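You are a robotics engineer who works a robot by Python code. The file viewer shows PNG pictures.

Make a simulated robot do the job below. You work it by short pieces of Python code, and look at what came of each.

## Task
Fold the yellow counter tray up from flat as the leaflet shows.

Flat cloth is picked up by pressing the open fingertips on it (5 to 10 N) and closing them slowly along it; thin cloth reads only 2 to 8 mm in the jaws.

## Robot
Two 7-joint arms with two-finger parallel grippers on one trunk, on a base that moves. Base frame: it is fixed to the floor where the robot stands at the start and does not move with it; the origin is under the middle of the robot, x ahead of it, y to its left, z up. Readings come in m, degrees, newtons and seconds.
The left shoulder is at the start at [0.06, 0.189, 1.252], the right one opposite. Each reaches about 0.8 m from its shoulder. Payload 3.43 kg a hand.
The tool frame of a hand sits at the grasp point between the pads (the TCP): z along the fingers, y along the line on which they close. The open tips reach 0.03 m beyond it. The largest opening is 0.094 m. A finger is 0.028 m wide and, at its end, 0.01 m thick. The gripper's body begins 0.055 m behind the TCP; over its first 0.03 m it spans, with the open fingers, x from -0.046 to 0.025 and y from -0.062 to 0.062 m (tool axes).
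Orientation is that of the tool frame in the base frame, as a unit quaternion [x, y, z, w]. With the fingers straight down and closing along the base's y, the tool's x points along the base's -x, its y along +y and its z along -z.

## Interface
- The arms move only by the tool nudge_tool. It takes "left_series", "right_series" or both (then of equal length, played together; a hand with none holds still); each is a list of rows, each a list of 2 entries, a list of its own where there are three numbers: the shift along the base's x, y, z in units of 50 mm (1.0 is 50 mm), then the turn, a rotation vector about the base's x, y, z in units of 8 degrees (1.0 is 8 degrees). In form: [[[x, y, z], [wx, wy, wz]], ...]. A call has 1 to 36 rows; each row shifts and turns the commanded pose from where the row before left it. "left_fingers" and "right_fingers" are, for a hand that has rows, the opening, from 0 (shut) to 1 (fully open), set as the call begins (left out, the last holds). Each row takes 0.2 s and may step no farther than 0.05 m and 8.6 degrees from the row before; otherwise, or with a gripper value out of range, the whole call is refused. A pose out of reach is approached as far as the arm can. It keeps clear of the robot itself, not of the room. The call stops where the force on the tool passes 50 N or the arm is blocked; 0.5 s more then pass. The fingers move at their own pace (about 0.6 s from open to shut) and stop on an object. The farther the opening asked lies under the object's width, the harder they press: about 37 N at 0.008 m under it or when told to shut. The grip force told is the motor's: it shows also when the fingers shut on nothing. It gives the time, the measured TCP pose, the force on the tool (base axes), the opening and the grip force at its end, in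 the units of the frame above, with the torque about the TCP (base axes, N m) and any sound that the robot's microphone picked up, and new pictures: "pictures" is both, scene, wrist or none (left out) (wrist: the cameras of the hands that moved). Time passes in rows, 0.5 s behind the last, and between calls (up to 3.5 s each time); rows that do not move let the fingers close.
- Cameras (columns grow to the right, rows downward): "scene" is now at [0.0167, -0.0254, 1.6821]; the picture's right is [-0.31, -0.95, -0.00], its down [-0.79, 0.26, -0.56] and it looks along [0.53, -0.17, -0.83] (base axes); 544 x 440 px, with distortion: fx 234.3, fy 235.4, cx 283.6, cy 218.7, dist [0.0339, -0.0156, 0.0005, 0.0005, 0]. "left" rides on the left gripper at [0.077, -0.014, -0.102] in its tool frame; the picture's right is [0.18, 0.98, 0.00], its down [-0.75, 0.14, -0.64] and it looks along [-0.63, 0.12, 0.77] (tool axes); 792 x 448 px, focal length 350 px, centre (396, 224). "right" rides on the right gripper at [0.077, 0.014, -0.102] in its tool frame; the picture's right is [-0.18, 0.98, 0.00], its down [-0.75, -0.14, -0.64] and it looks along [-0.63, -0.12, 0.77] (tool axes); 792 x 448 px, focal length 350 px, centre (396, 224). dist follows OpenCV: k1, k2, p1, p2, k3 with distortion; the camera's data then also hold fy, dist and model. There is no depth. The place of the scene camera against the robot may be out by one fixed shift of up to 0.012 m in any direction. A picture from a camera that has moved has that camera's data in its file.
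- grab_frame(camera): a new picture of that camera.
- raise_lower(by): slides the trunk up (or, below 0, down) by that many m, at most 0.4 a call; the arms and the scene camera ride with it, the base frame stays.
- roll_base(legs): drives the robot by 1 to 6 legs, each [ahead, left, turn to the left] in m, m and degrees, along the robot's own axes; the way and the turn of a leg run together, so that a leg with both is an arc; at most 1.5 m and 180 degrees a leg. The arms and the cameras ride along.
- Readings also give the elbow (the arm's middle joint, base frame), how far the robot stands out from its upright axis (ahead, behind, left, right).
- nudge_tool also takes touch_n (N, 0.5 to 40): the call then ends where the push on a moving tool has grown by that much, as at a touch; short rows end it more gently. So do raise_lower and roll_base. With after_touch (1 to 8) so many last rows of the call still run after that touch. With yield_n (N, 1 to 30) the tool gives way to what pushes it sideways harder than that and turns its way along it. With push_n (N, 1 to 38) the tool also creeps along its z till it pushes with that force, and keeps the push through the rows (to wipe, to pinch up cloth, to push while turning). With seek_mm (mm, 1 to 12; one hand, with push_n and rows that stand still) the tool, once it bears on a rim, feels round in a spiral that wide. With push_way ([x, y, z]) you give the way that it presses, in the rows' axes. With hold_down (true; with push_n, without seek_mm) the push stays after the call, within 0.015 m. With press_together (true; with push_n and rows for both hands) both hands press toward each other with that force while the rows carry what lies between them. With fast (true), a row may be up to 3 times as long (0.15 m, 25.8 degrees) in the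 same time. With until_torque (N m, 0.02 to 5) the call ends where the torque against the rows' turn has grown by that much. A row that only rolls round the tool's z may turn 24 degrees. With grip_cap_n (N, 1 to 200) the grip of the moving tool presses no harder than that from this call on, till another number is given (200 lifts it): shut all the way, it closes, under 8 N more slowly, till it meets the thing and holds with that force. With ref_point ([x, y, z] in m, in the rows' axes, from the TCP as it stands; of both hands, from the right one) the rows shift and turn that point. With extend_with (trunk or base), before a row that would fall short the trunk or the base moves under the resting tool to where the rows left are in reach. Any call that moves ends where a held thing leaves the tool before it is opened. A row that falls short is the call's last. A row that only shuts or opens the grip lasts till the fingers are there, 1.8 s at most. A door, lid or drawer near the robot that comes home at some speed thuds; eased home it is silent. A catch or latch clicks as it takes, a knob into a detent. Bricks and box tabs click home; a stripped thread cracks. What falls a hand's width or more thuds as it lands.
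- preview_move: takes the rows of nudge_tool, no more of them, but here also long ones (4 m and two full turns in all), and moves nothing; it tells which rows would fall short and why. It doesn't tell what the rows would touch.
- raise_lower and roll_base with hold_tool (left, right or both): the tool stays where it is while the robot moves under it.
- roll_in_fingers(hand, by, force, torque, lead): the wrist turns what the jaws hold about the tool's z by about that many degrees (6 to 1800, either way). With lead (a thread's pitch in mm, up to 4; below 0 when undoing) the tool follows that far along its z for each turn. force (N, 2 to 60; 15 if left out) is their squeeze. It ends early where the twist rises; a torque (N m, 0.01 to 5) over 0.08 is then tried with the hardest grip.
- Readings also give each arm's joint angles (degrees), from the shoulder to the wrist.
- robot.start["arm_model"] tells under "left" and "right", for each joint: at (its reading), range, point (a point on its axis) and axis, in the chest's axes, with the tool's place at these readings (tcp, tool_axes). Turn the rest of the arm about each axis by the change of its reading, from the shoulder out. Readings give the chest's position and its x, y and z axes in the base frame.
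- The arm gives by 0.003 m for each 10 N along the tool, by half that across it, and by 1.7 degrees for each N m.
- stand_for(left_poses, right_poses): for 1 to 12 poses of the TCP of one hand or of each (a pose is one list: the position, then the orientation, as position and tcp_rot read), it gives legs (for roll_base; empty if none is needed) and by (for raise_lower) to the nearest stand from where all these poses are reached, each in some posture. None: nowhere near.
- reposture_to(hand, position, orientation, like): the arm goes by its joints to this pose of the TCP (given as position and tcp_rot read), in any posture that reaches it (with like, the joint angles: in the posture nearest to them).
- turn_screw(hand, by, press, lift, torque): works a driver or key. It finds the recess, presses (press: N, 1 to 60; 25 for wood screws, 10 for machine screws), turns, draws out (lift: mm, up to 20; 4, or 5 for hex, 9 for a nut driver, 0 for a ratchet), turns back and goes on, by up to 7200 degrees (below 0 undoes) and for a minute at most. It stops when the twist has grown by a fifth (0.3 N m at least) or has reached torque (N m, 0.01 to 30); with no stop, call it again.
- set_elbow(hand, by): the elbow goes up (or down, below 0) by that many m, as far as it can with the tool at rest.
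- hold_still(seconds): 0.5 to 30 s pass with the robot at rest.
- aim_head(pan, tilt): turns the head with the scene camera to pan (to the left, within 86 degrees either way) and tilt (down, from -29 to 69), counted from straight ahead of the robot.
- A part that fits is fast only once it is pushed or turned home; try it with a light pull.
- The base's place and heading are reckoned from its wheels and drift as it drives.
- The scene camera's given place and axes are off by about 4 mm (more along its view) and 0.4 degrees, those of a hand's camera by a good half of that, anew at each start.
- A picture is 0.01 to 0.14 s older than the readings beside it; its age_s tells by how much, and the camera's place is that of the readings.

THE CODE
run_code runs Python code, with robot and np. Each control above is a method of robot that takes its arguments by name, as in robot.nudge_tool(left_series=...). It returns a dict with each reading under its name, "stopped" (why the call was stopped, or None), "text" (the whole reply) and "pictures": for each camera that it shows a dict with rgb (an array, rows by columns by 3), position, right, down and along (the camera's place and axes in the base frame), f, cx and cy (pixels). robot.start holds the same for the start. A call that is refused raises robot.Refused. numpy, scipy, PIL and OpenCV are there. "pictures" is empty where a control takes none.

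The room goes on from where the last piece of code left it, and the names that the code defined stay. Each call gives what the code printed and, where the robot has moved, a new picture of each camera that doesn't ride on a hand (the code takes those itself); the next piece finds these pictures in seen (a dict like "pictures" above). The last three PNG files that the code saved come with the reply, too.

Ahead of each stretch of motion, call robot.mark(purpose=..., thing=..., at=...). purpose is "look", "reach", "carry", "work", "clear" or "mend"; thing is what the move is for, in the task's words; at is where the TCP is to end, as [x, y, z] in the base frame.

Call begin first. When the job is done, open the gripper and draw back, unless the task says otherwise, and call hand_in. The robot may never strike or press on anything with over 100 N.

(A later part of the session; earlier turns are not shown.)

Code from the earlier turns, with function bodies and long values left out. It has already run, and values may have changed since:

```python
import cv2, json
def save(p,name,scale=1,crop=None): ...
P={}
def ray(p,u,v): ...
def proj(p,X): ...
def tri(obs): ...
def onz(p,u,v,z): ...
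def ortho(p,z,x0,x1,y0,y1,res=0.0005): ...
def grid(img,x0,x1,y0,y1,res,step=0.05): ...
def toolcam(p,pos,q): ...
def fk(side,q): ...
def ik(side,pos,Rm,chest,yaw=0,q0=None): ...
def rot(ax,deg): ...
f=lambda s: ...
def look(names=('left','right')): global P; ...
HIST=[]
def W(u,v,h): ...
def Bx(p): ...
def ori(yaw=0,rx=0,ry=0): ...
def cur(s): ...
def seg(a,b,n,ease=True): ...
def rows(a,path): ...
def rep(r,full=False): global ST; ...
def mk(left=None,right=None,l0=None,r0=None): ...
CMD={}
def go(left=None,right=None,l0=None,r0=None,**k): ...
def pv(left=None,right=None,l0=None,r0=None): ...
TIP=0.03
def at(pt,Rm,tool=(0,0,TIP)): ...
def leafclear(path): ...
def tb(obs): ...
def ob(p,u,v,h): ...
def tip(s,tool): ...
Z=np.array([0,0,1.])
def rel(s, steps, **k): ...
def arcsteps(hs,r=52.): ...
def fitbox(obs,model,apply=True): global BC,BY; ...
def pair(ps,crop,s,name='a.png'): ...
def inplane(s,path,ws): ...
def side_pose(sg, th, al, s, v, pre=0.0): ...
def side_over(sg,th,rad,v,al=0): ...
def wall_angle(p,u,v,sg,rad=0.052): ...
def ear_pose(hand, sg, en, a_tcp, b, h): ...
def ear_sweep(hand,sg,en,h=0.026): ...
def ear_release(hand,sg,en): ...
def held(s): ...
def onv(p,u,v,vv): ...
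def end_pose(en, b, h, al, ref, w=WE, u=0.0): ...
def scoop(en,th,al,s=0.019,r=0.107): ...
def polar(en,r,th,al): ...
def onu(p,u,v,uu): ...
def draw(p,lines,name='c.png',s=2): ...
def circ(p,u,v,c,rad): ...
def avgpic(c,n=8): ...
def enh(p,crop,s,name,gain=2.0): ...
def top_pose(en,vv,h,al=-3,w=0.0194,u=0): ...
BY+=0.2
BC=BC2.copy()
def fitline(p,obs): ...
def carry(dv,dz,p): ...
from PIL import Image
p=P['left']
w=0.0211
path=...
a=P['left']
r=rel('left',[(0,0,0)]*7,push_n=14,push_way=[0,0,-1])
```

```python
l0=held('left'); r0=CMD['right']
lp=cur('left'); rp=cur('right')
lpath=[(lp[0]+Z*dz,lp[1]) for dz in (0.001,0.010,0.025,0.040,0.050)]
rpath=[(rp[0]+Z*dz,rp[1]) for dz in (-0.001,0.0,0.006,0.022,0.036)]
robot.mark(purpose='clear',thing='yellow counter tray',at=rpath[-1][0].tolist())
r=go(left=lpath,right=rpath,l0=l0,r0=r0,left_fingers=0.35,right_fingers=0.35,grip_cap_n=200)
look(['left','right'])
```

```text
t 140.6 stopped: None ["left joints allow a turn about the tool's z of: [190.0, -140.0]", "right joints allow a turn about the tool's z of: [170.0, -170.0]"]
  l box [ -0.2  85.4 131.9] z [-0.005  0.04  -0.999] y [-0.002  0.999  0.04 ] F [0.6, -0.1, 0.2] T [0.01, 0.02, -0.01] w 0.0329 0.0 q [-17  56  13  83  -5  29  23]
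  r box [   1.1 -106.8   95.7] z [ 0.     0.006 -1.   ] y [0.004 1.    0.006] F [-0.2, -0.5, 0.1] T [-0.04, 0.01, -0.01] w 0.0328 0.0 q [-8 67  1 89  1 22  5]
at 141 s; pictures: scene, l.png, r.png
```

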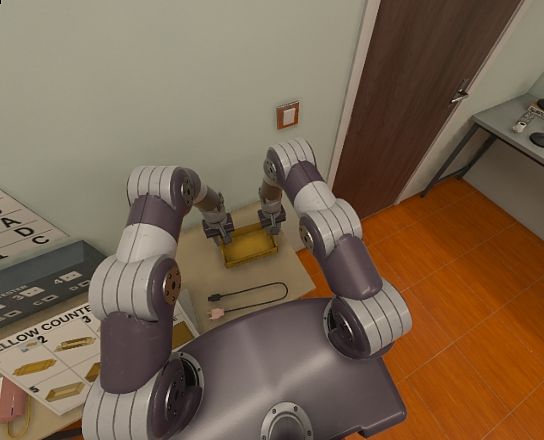

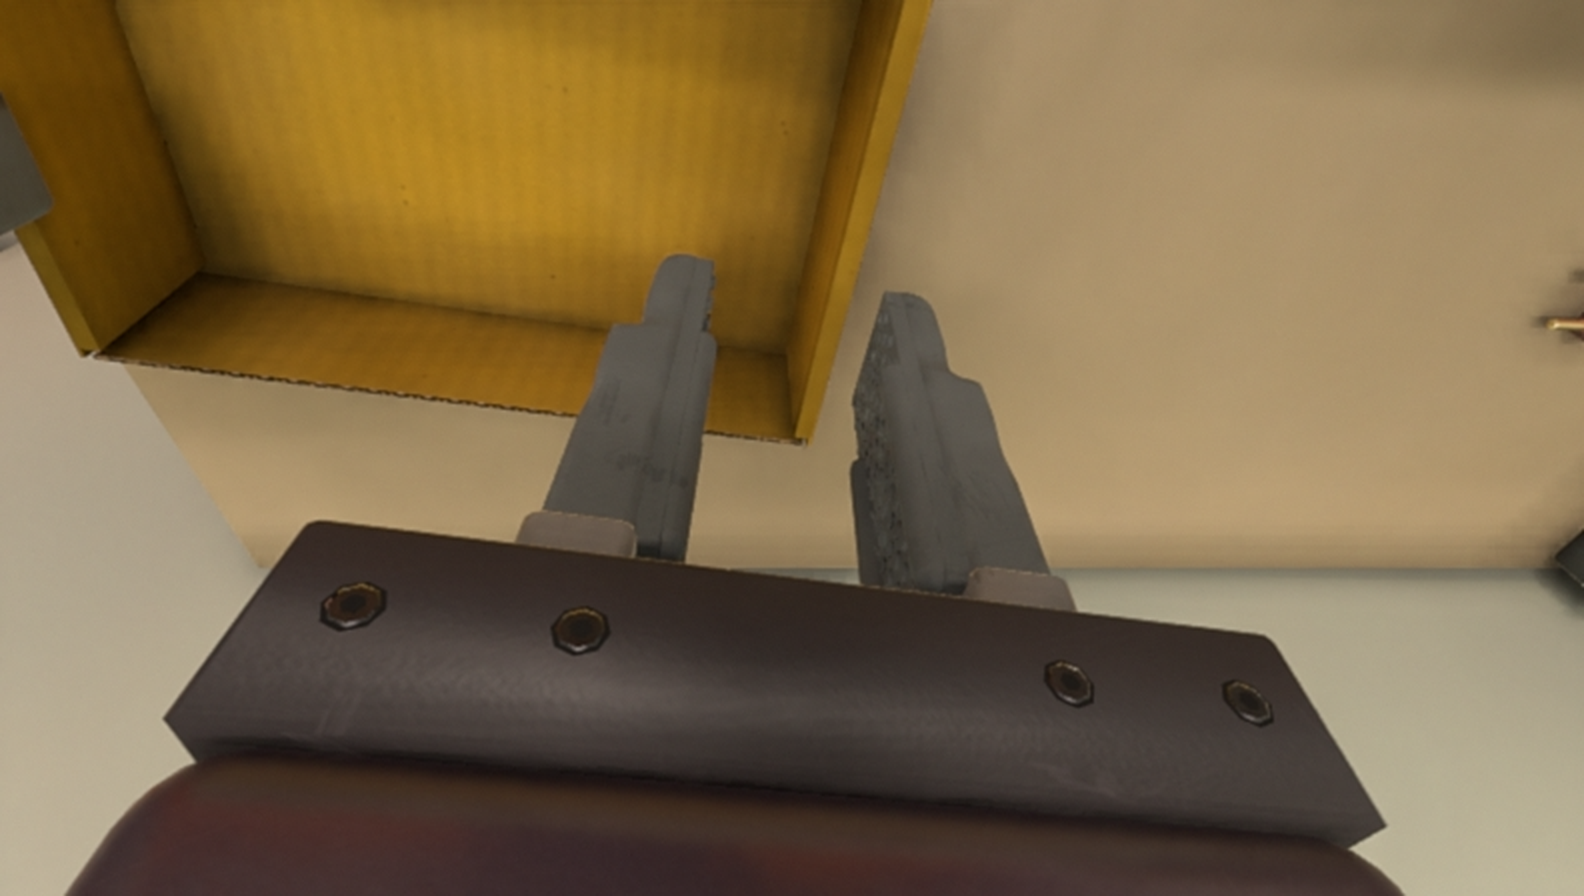

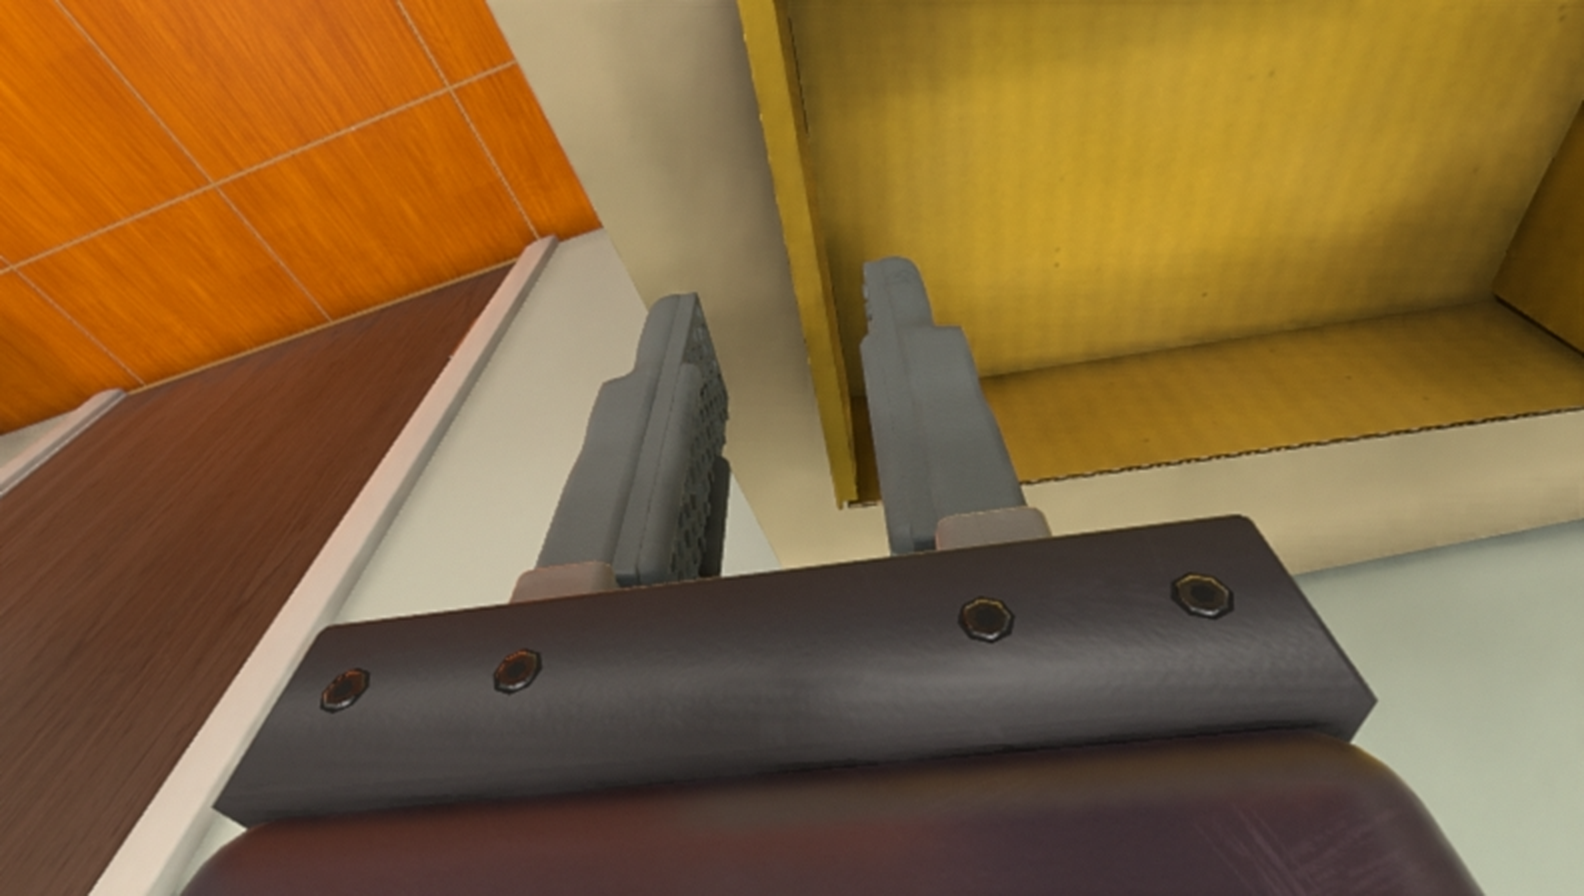

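```python
L=avgpic('left',6); Rr=avgpic('right',6)
enh(L,(0,0,160,200),5,'a.png',1.8)
enh(Rr,(692,20,792,220),5,'b.png',1.8)
enh(L,(360,0,500,240),4,'c.png',1.8)
for px in [(100,357),(300,382),(560,413),(795,442)]: print('L',px,wall_angle(L,*px,1))
for px in [(860,504),(1030,482),(1300,447),(1580,410)]: print('R',px,wall_angle(Rr,*px,1))
print('floor far crease',ob(L,203,272,0),ob(L,785,353,0),ob(Rr,1495,297,0),ob(Rr,980,376,0))
print('right top far', tb([(L,82,357),(Rr,840,509)]))
```

```text
L (100, 357) [(87.6, -103.4), (-10.2, -161.0)]
L (300, 382) [(87.0, -49.8), (-9.5, -88.9)]
L (560, 413) [(86.9, 26.9), (-9.3, 13.3)]
L (795, 442) [(86.3, 103.8), (-8.5, 115.6)]
R (860, 504) [(90.4, -98.7), (-1.2, -101.1)]
R (1030, 482) [(89.6, -50.7), (-0.0, -35.7)]
R (1300, 447) [(88.3, 20.9), (1.8, 60.3)]
R (1580, 410) [(87.3, 89.4), (3.1, 151.1)]
floor far crease [  67.1 -104.     0. ] [ 67.6 101.8   0. ] [ 66.5 105.3   0. ] [ 65.3 -53.5   0. ]
right top far (array([  65.4, -104.7,   54.9]), array([ 0.5, -1.9, -0.1,  2. ]))
at 141 s; pictures: a.png, b.png, c.png
```

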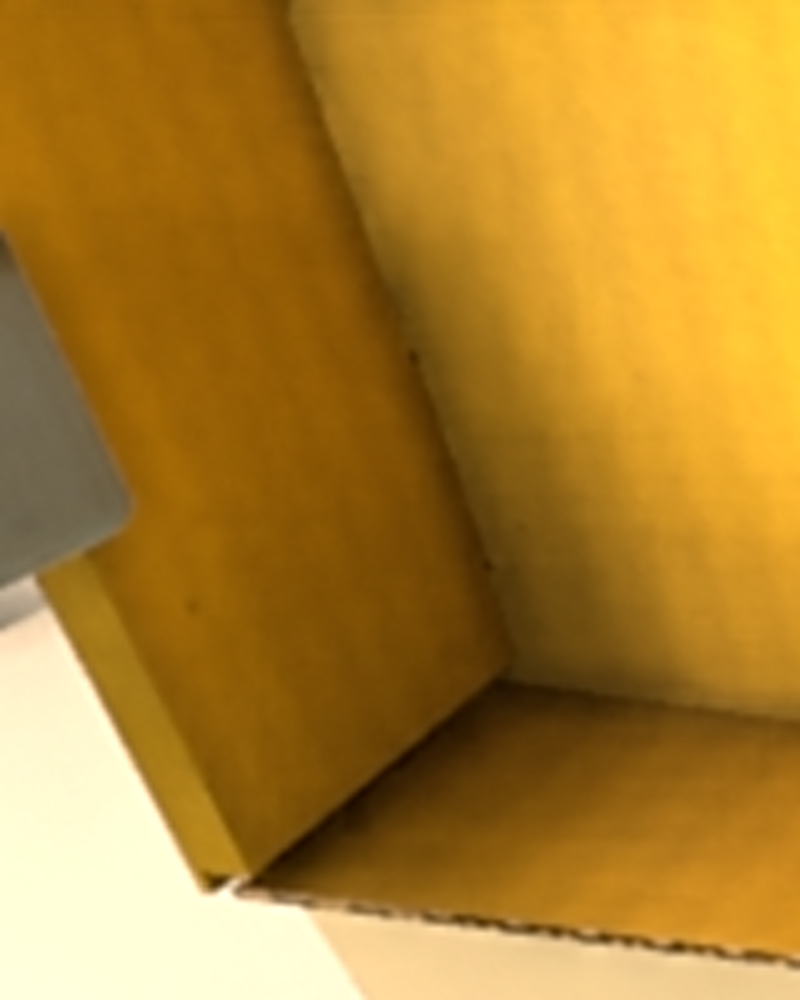

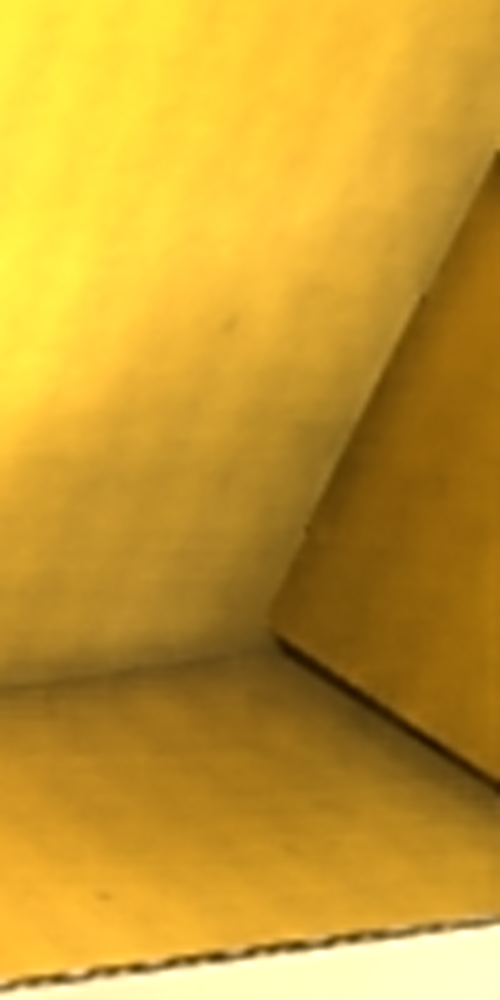

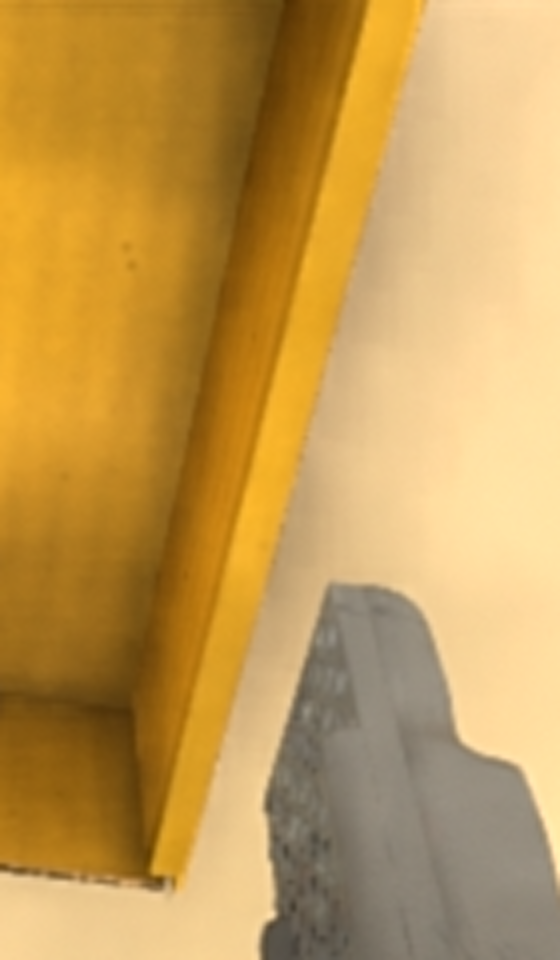

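```python
ls=[p for c,p in HIST if c=='left']
pre,prs,now=ls[-3],ls[-2],L
def proj(p,X):
    d=np.array(X)-np.array(p['position']); z=d@np.array(p['along'])
    return np.array([p['cx']+p['f']*(d@np.array(p['right']))/z, p['cy']+p['f']*(d@np.array(p['down']))/z])
def rect(p,uu,v0,v1,h0,h1,s=25,gain=1.8):
    vs=np.arange(v0,v1,1/s); hs=np.arange(h1,h0,-1/s)
    VV,HH=np.meshgrid(vs,hs)
    X=np.array(BC)[None,None]+ (np.stack([np.full_like(VV,uu),VV,HH],-1)/1000)@rot('z',BY).T
    d=X-np.array(p['position']); z=d@np.array(p['along'])
    mx=(p['cx']+p['f']*(d@np.array(p['right']))/z).astype('f4'); my=(p['cy']+p['f']*(d@np.array(p['down']))/z).astype('f4')
    return (cv2.remap(p['rgb'].astype('f4'),mx,my,cv2.INTER_CUBIC)*gain).clip(0,255).astype('u1')
top=np.hstack([rect(p,64.5,92,110,44,60) for p in (pre,prs,now)])
bot=np.hstack([rect(p,64.5,92,110,-8,8) for p in (pre,prs,now)])
Image.fromarray(np.vstack([top,bot])).save('a.png')
top=np.hstack([rect(p,-64.0,92,110,44,60) for p in (ls[-4],pre,prs)])
Image.fromarray(top).save('b.png')
def rectv(p,vv,u0,u1,h0,h1,s=14,gain=1.8):
    us=np.arange(u0,u1,1/s); hs=np.arange(h1,h0,-1/s)
    UU,HH=np.meshgrid(us,hs)
    X=np.array(BC)[None,None]+ (np.stack([UU,np.full_like(UU,vv),HH],-1)/1000)@rot('z',BY).T
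    d=X-np.array(p['position']); z=d@np.array(p['along'])
    mx=(p['cx']+p['f']*(d@np.array(p['right']))/z).astype('f4'); my=(p['cy']+p['f']*(d@np.array(p['down']))/z).astype('f4')
    return (cv2.remap(p['rgb'].astype('f4'),mx,my,cv2.INTER_CUBIC)*gain).clip(0,255).astype('u1')
Image.fromarray(np.vstack([rectv(Rr,104,-10,75,-10,12),rectv(L,-104,-10,75,-10,12),rectv(prs,-104,-10,75,-10,12)])).save('c.png')
```

```text
at 141 s; pictures: a.png, b.png, c.png
```

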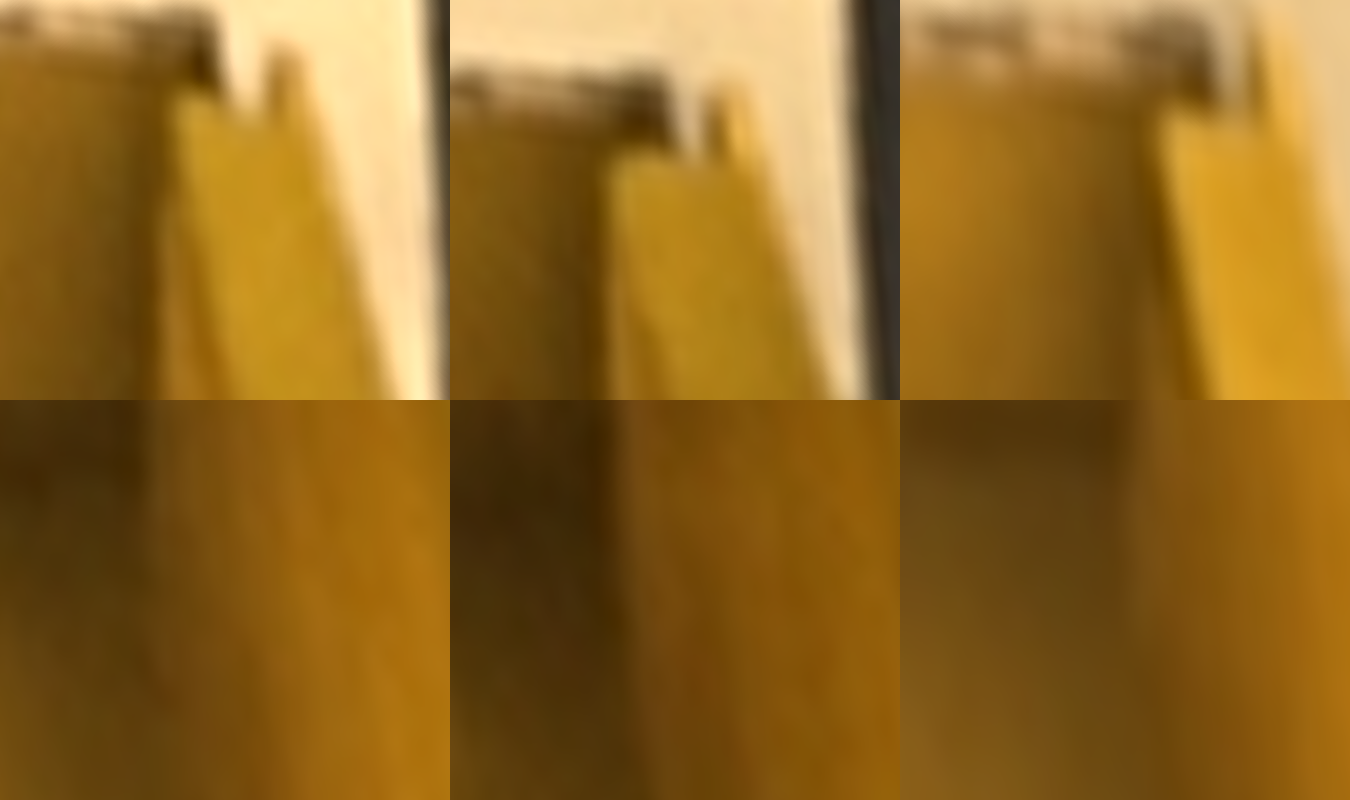

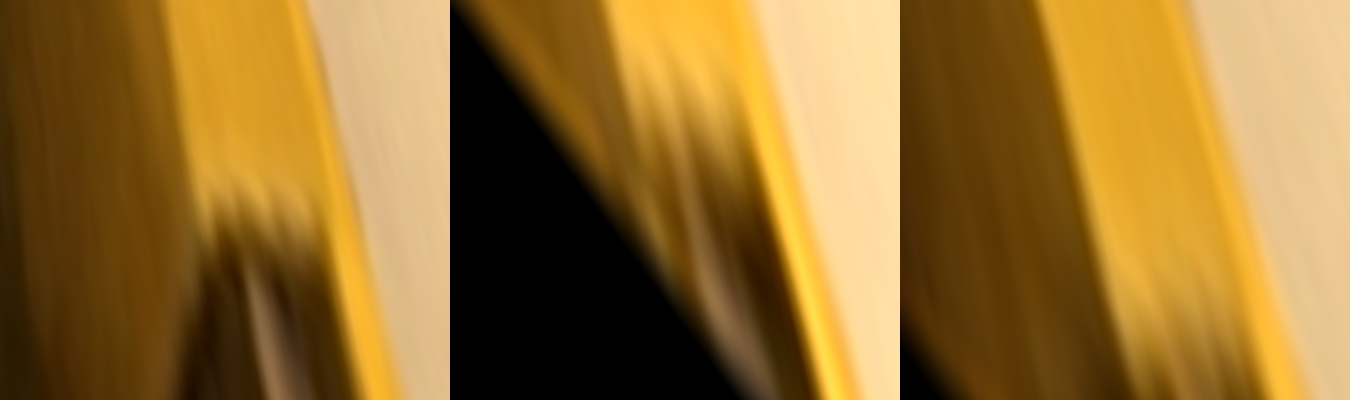

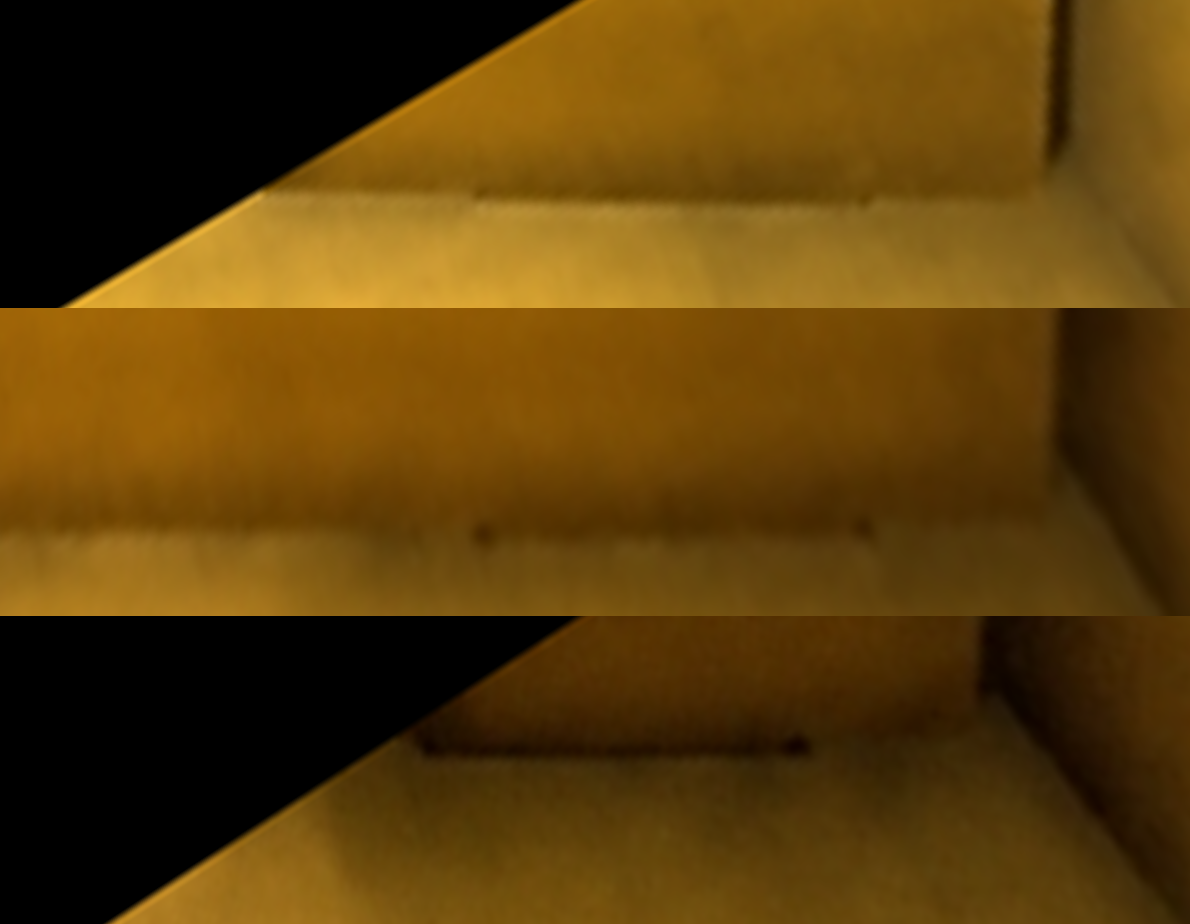

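```python
l0=CMD['left']; r0=CMD['right']
l1=(W(-0.085,0.095,0.200),ori(0)); r1=(W(-0.085,-0.125,0.200),ori(0))
lpath=seg(l0,l1,5); rpath=seg(r0,r1,5)
leafclear(lpath)
pv(left=lpath,right=rpath,l0=l0,r0=r0)
```

```text
leaflet clearance [(0.204, 0.0), (0.193, 0.0), (0.183, 0.0), (0.177, 0.0), (0.175, 0.0)]
every row is in reach
at 141 s; pictures: scene
```

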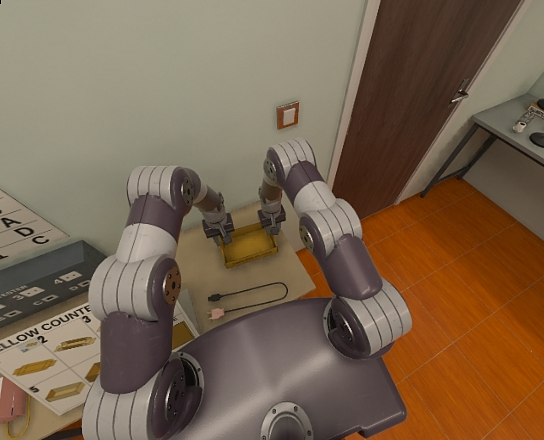

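```python
robot.mark(purpose='clear',thing='yellow counter tray',at=r1[0].tolist())
r=go(left=lpath,right=rpath,l0=l0,r0=r0,left_fingers=1.0,right_fingers=1.0)
look(['left','right','scene'])
S=avgpic('scene',4); enh(S,(150,170,340,340),5,'s.png',1.3)
```

```text
t 142.8 stopped: None ["left joints allow a turn about the tool's z of: [190.0, -150.0]", "right joints allow a turn about the tool's z of: [170.0, -170.0]"]
  l box [-85.6  94.  200.5] z [-0.    -0.006 -1.   ] y [ 0.002  1.    -0.006] F [-0.3, -0.5, 0.4] T [0.0, -0.04, 0.01] w 0.0939 0.1 q [-19  34  19 107   1  19  20]
  r box [ -85.5 -124.5  200.2] z [-0.002  0.008 -1.   ] y [0.004 1.    0.008] F [0.3, 0.4, 0.3] T [0.03, 0.02, -0.01] w 0.0942 0.1 q [ -6  41   6 117   2  17   3]
at 143 s; pictures: scene, l.png, r.png, s.png
```

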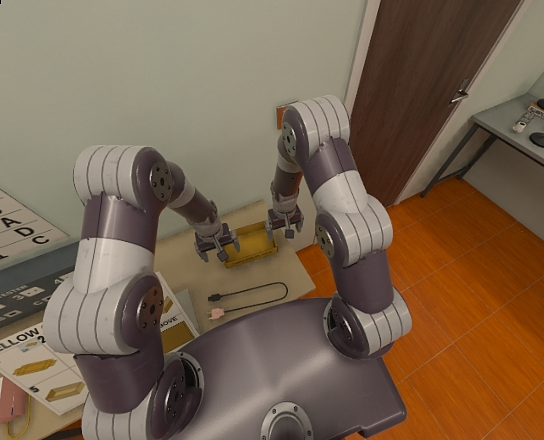

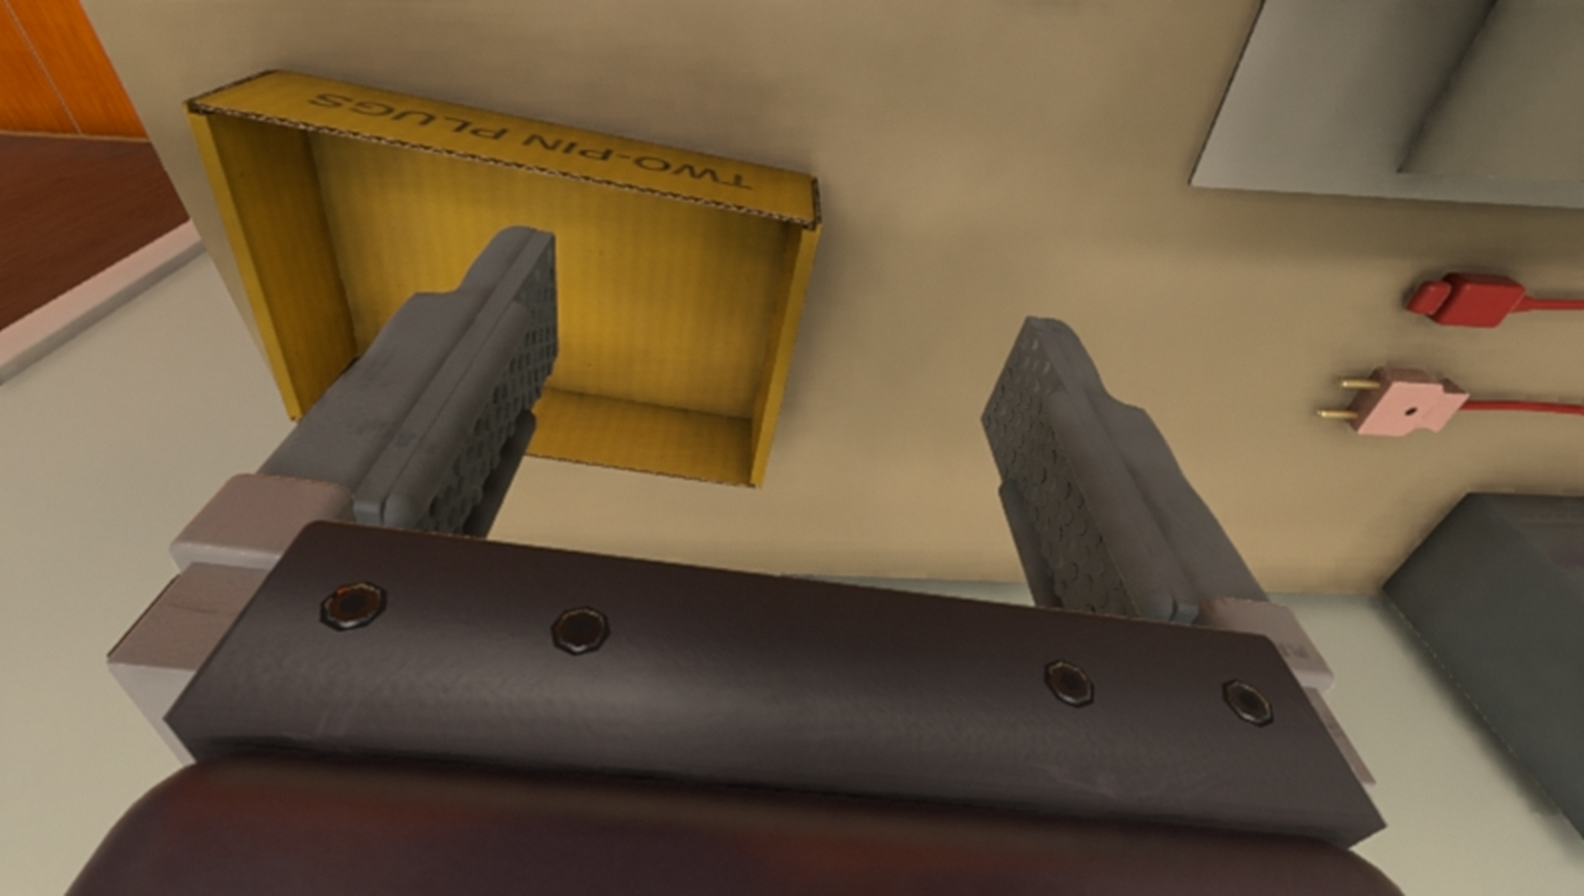

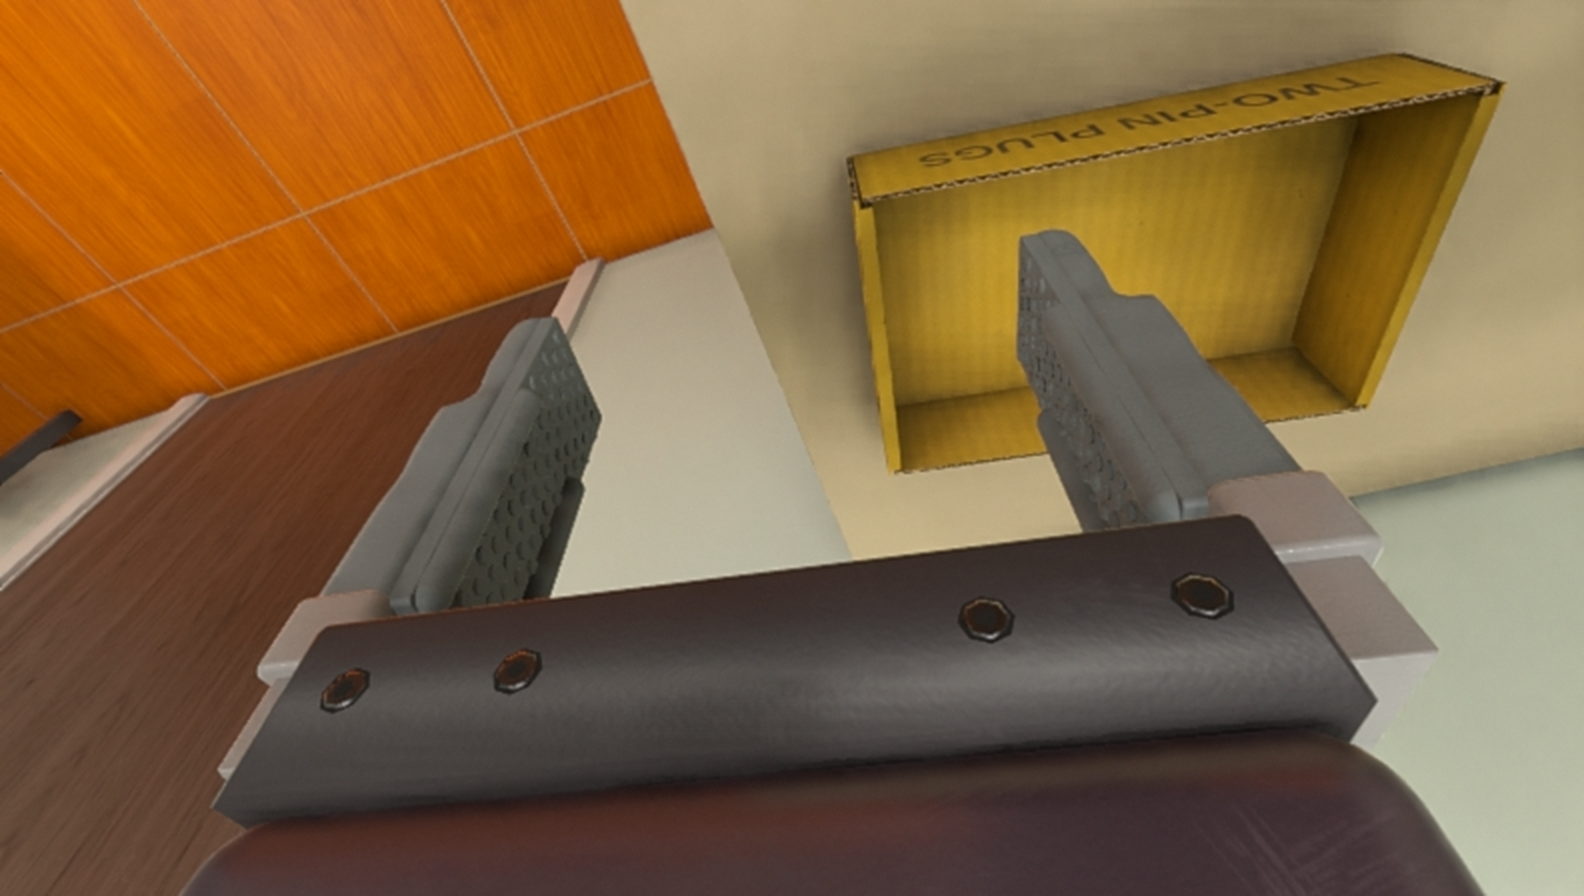

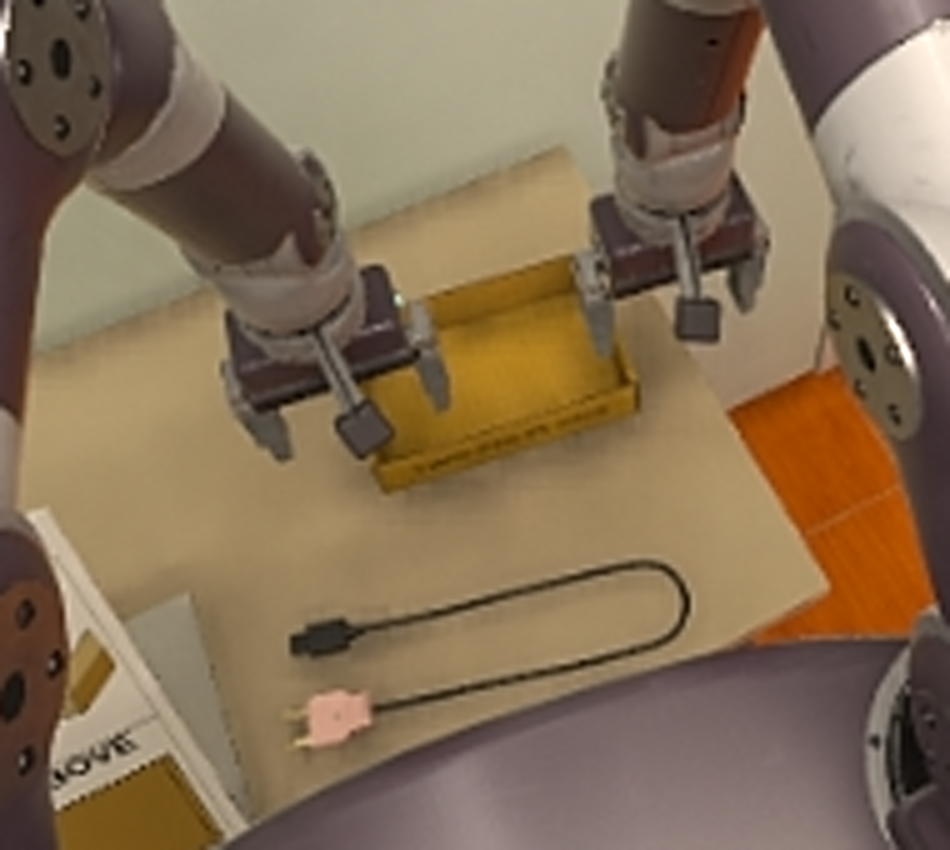

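```python
L=avgpic('left',6); Rr=avgpic('right',6)
pts={'near-right top':((195,103),(864,201)),'near-right bottom':((273,70),(853,157)),'near-left top':((814,224),(1496,87)),'near-left bottom':((812,177),(1398,54)),'far-right top':((295,419),(899,472)),'far-left top':((757,487),(1361,407))}
for k,(a_,b_) in pts.items(): print(k,tb([(L,*a_),(Rr,*b_)]))
enh(L,(80,20,430,260),4,'a.png',1.5); enh(Rr,(410,15,760,255),4,'b.png',1.4)
```

```text
near-right top (array([ 708.8, -715. , -422.7]), array([ -23. ,   23. , -165.7,  165.8]))
near-right bottom (array([-328.3, -216.4, -257. ]), array([ -50.8,   50.7, -174. ,  174. ]))
near-left top (array([ 959.9, -317.9, -798.3]), array([-147.5,  147.5, -352.3,  352.2]))
near-left bottom (array([13848.5, -4337.1, -9685.4]), array([-158.8,  158.7, -336. ,  336. ]))
far-right top (array([ 308.7, -326.7, -379.4]), array([  31. ,  -31. , -106.7,  106.8]))
far-left top (array([-268.5,  -35.2, -293.7]), array([ -67.5,   67.5, -238.5,  238.5]))
at 143 s; pictures: a.png, b.png
```

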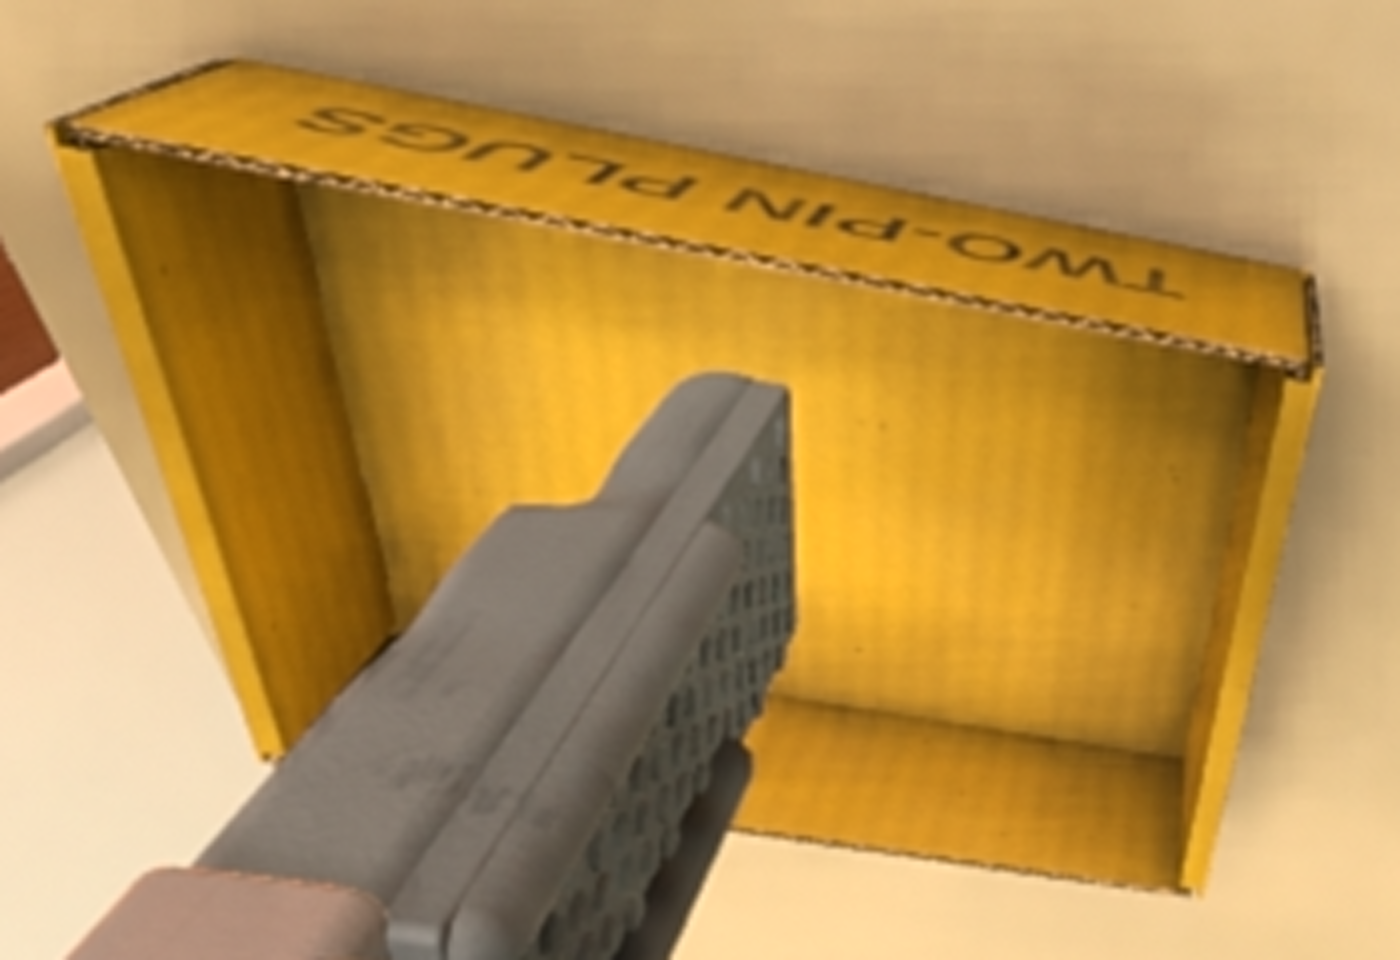

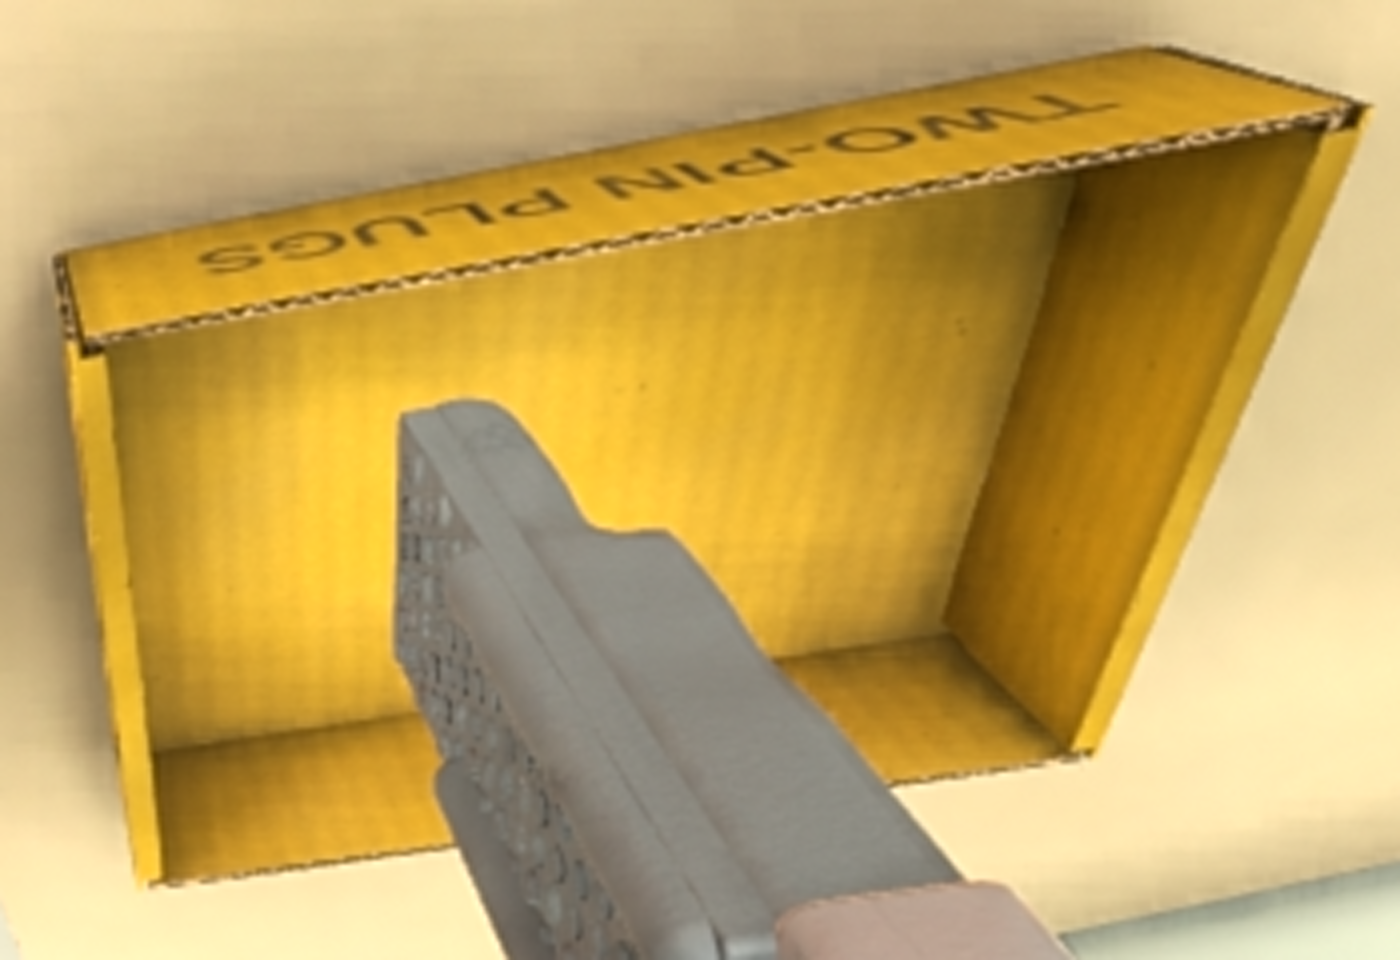

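```python
def ray2(p,u,v):
    d=np.array(p['along'])+np.array(p['right'])*(u/2-p['cx'])/p['f']+np.array(p['down'])*(v/2-p['cy'])/p['f']
    return np.array(p['position']),d/np.linalg.norm(d)
def tri2(obs):
    A=np.zeros((3,3)); b=np.zeros(3); rs=[ray2(*o) for o in obs]
    for o,d in rs:
        M=np.eye(3)-np.outer(d,d); A+=M; b+=M@o
    X=np.linalg.solve(A,b)
    return (Bx(X)*1000).round(1), [round(float(np.linalg.norm(np.cross(X-o,d)))*1000,1) for o,d in rs]
for k,(a_,b_) in pts.items(): print(k,tri2([(L,*a_),(Rr,*b_)]))
```

```text
near-right top (array([ -67.9, -101.4,   55.4]), [0.2, 0.2])
near-right bottom (array([ -68.7, -101.7,   10. ]), [0.1, 0.1])
near-left top (array([-64. , 107.1,  51.1]), [0.0, 0.0])
near-left bottom (array([-65. , 106.9,   3.3]), [0.0, 0.0])
far-right top (array([  61.3, -101. ,   58.7]), [0.8, 0.8])
far-left top (array([ 69.7, 106.3,  51.4]), [1.2, 1.2])
at 143 s; pictures: none, as the robot has not moved
```

```python
print('bottom L',ob(L,277,70,-0.001),ob(L,810,177,-0.001),' R',ob(Rr,856,156,-0.001),ob(Rr,1394,54,-0.001))
print('top L',ob(L,198,105,0.053),ob(L,811,222,0.053),' R',ob(Rr,865,201,0.053),ob(Rr,1492,87,0.053))
print('far top L',ob(L,298,419,0.053),ob(L,755,486,0.053),' R',ob(Rr,900,472,0.053),ob(Rr,1359,407,0.053))
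print('table edge R',ob(Rr,660,100,-0.0015),ob(Rr,820,480,-0.0015))
```

```text
bottom L [ -65.3 -107.1   -1. ] [-63.3 106.4  -1. ]  R [ -65.5 -100.1   -1. ] [-63.9 108.5  -1. ]
top L [ -66.7 -102.3   53. ] [-65.3 105.7  53. ]  R [ -66.6 -100.9   53. ] [-65.  104.2  53. ]
far top L [  67.4 -104.4   53. ] [ 69.3 105.2  53. ]  R [  65.5 -100.3   53. ] [ 66.4 103.3  53. ]
table edge R [-101.5 -173.9   -1.5] [ 112.6 -144.5   -1.5]
at 143 s; pictures: none, as the robot has not moved
```

Request:
hand_in()

```text
Handed in.
```

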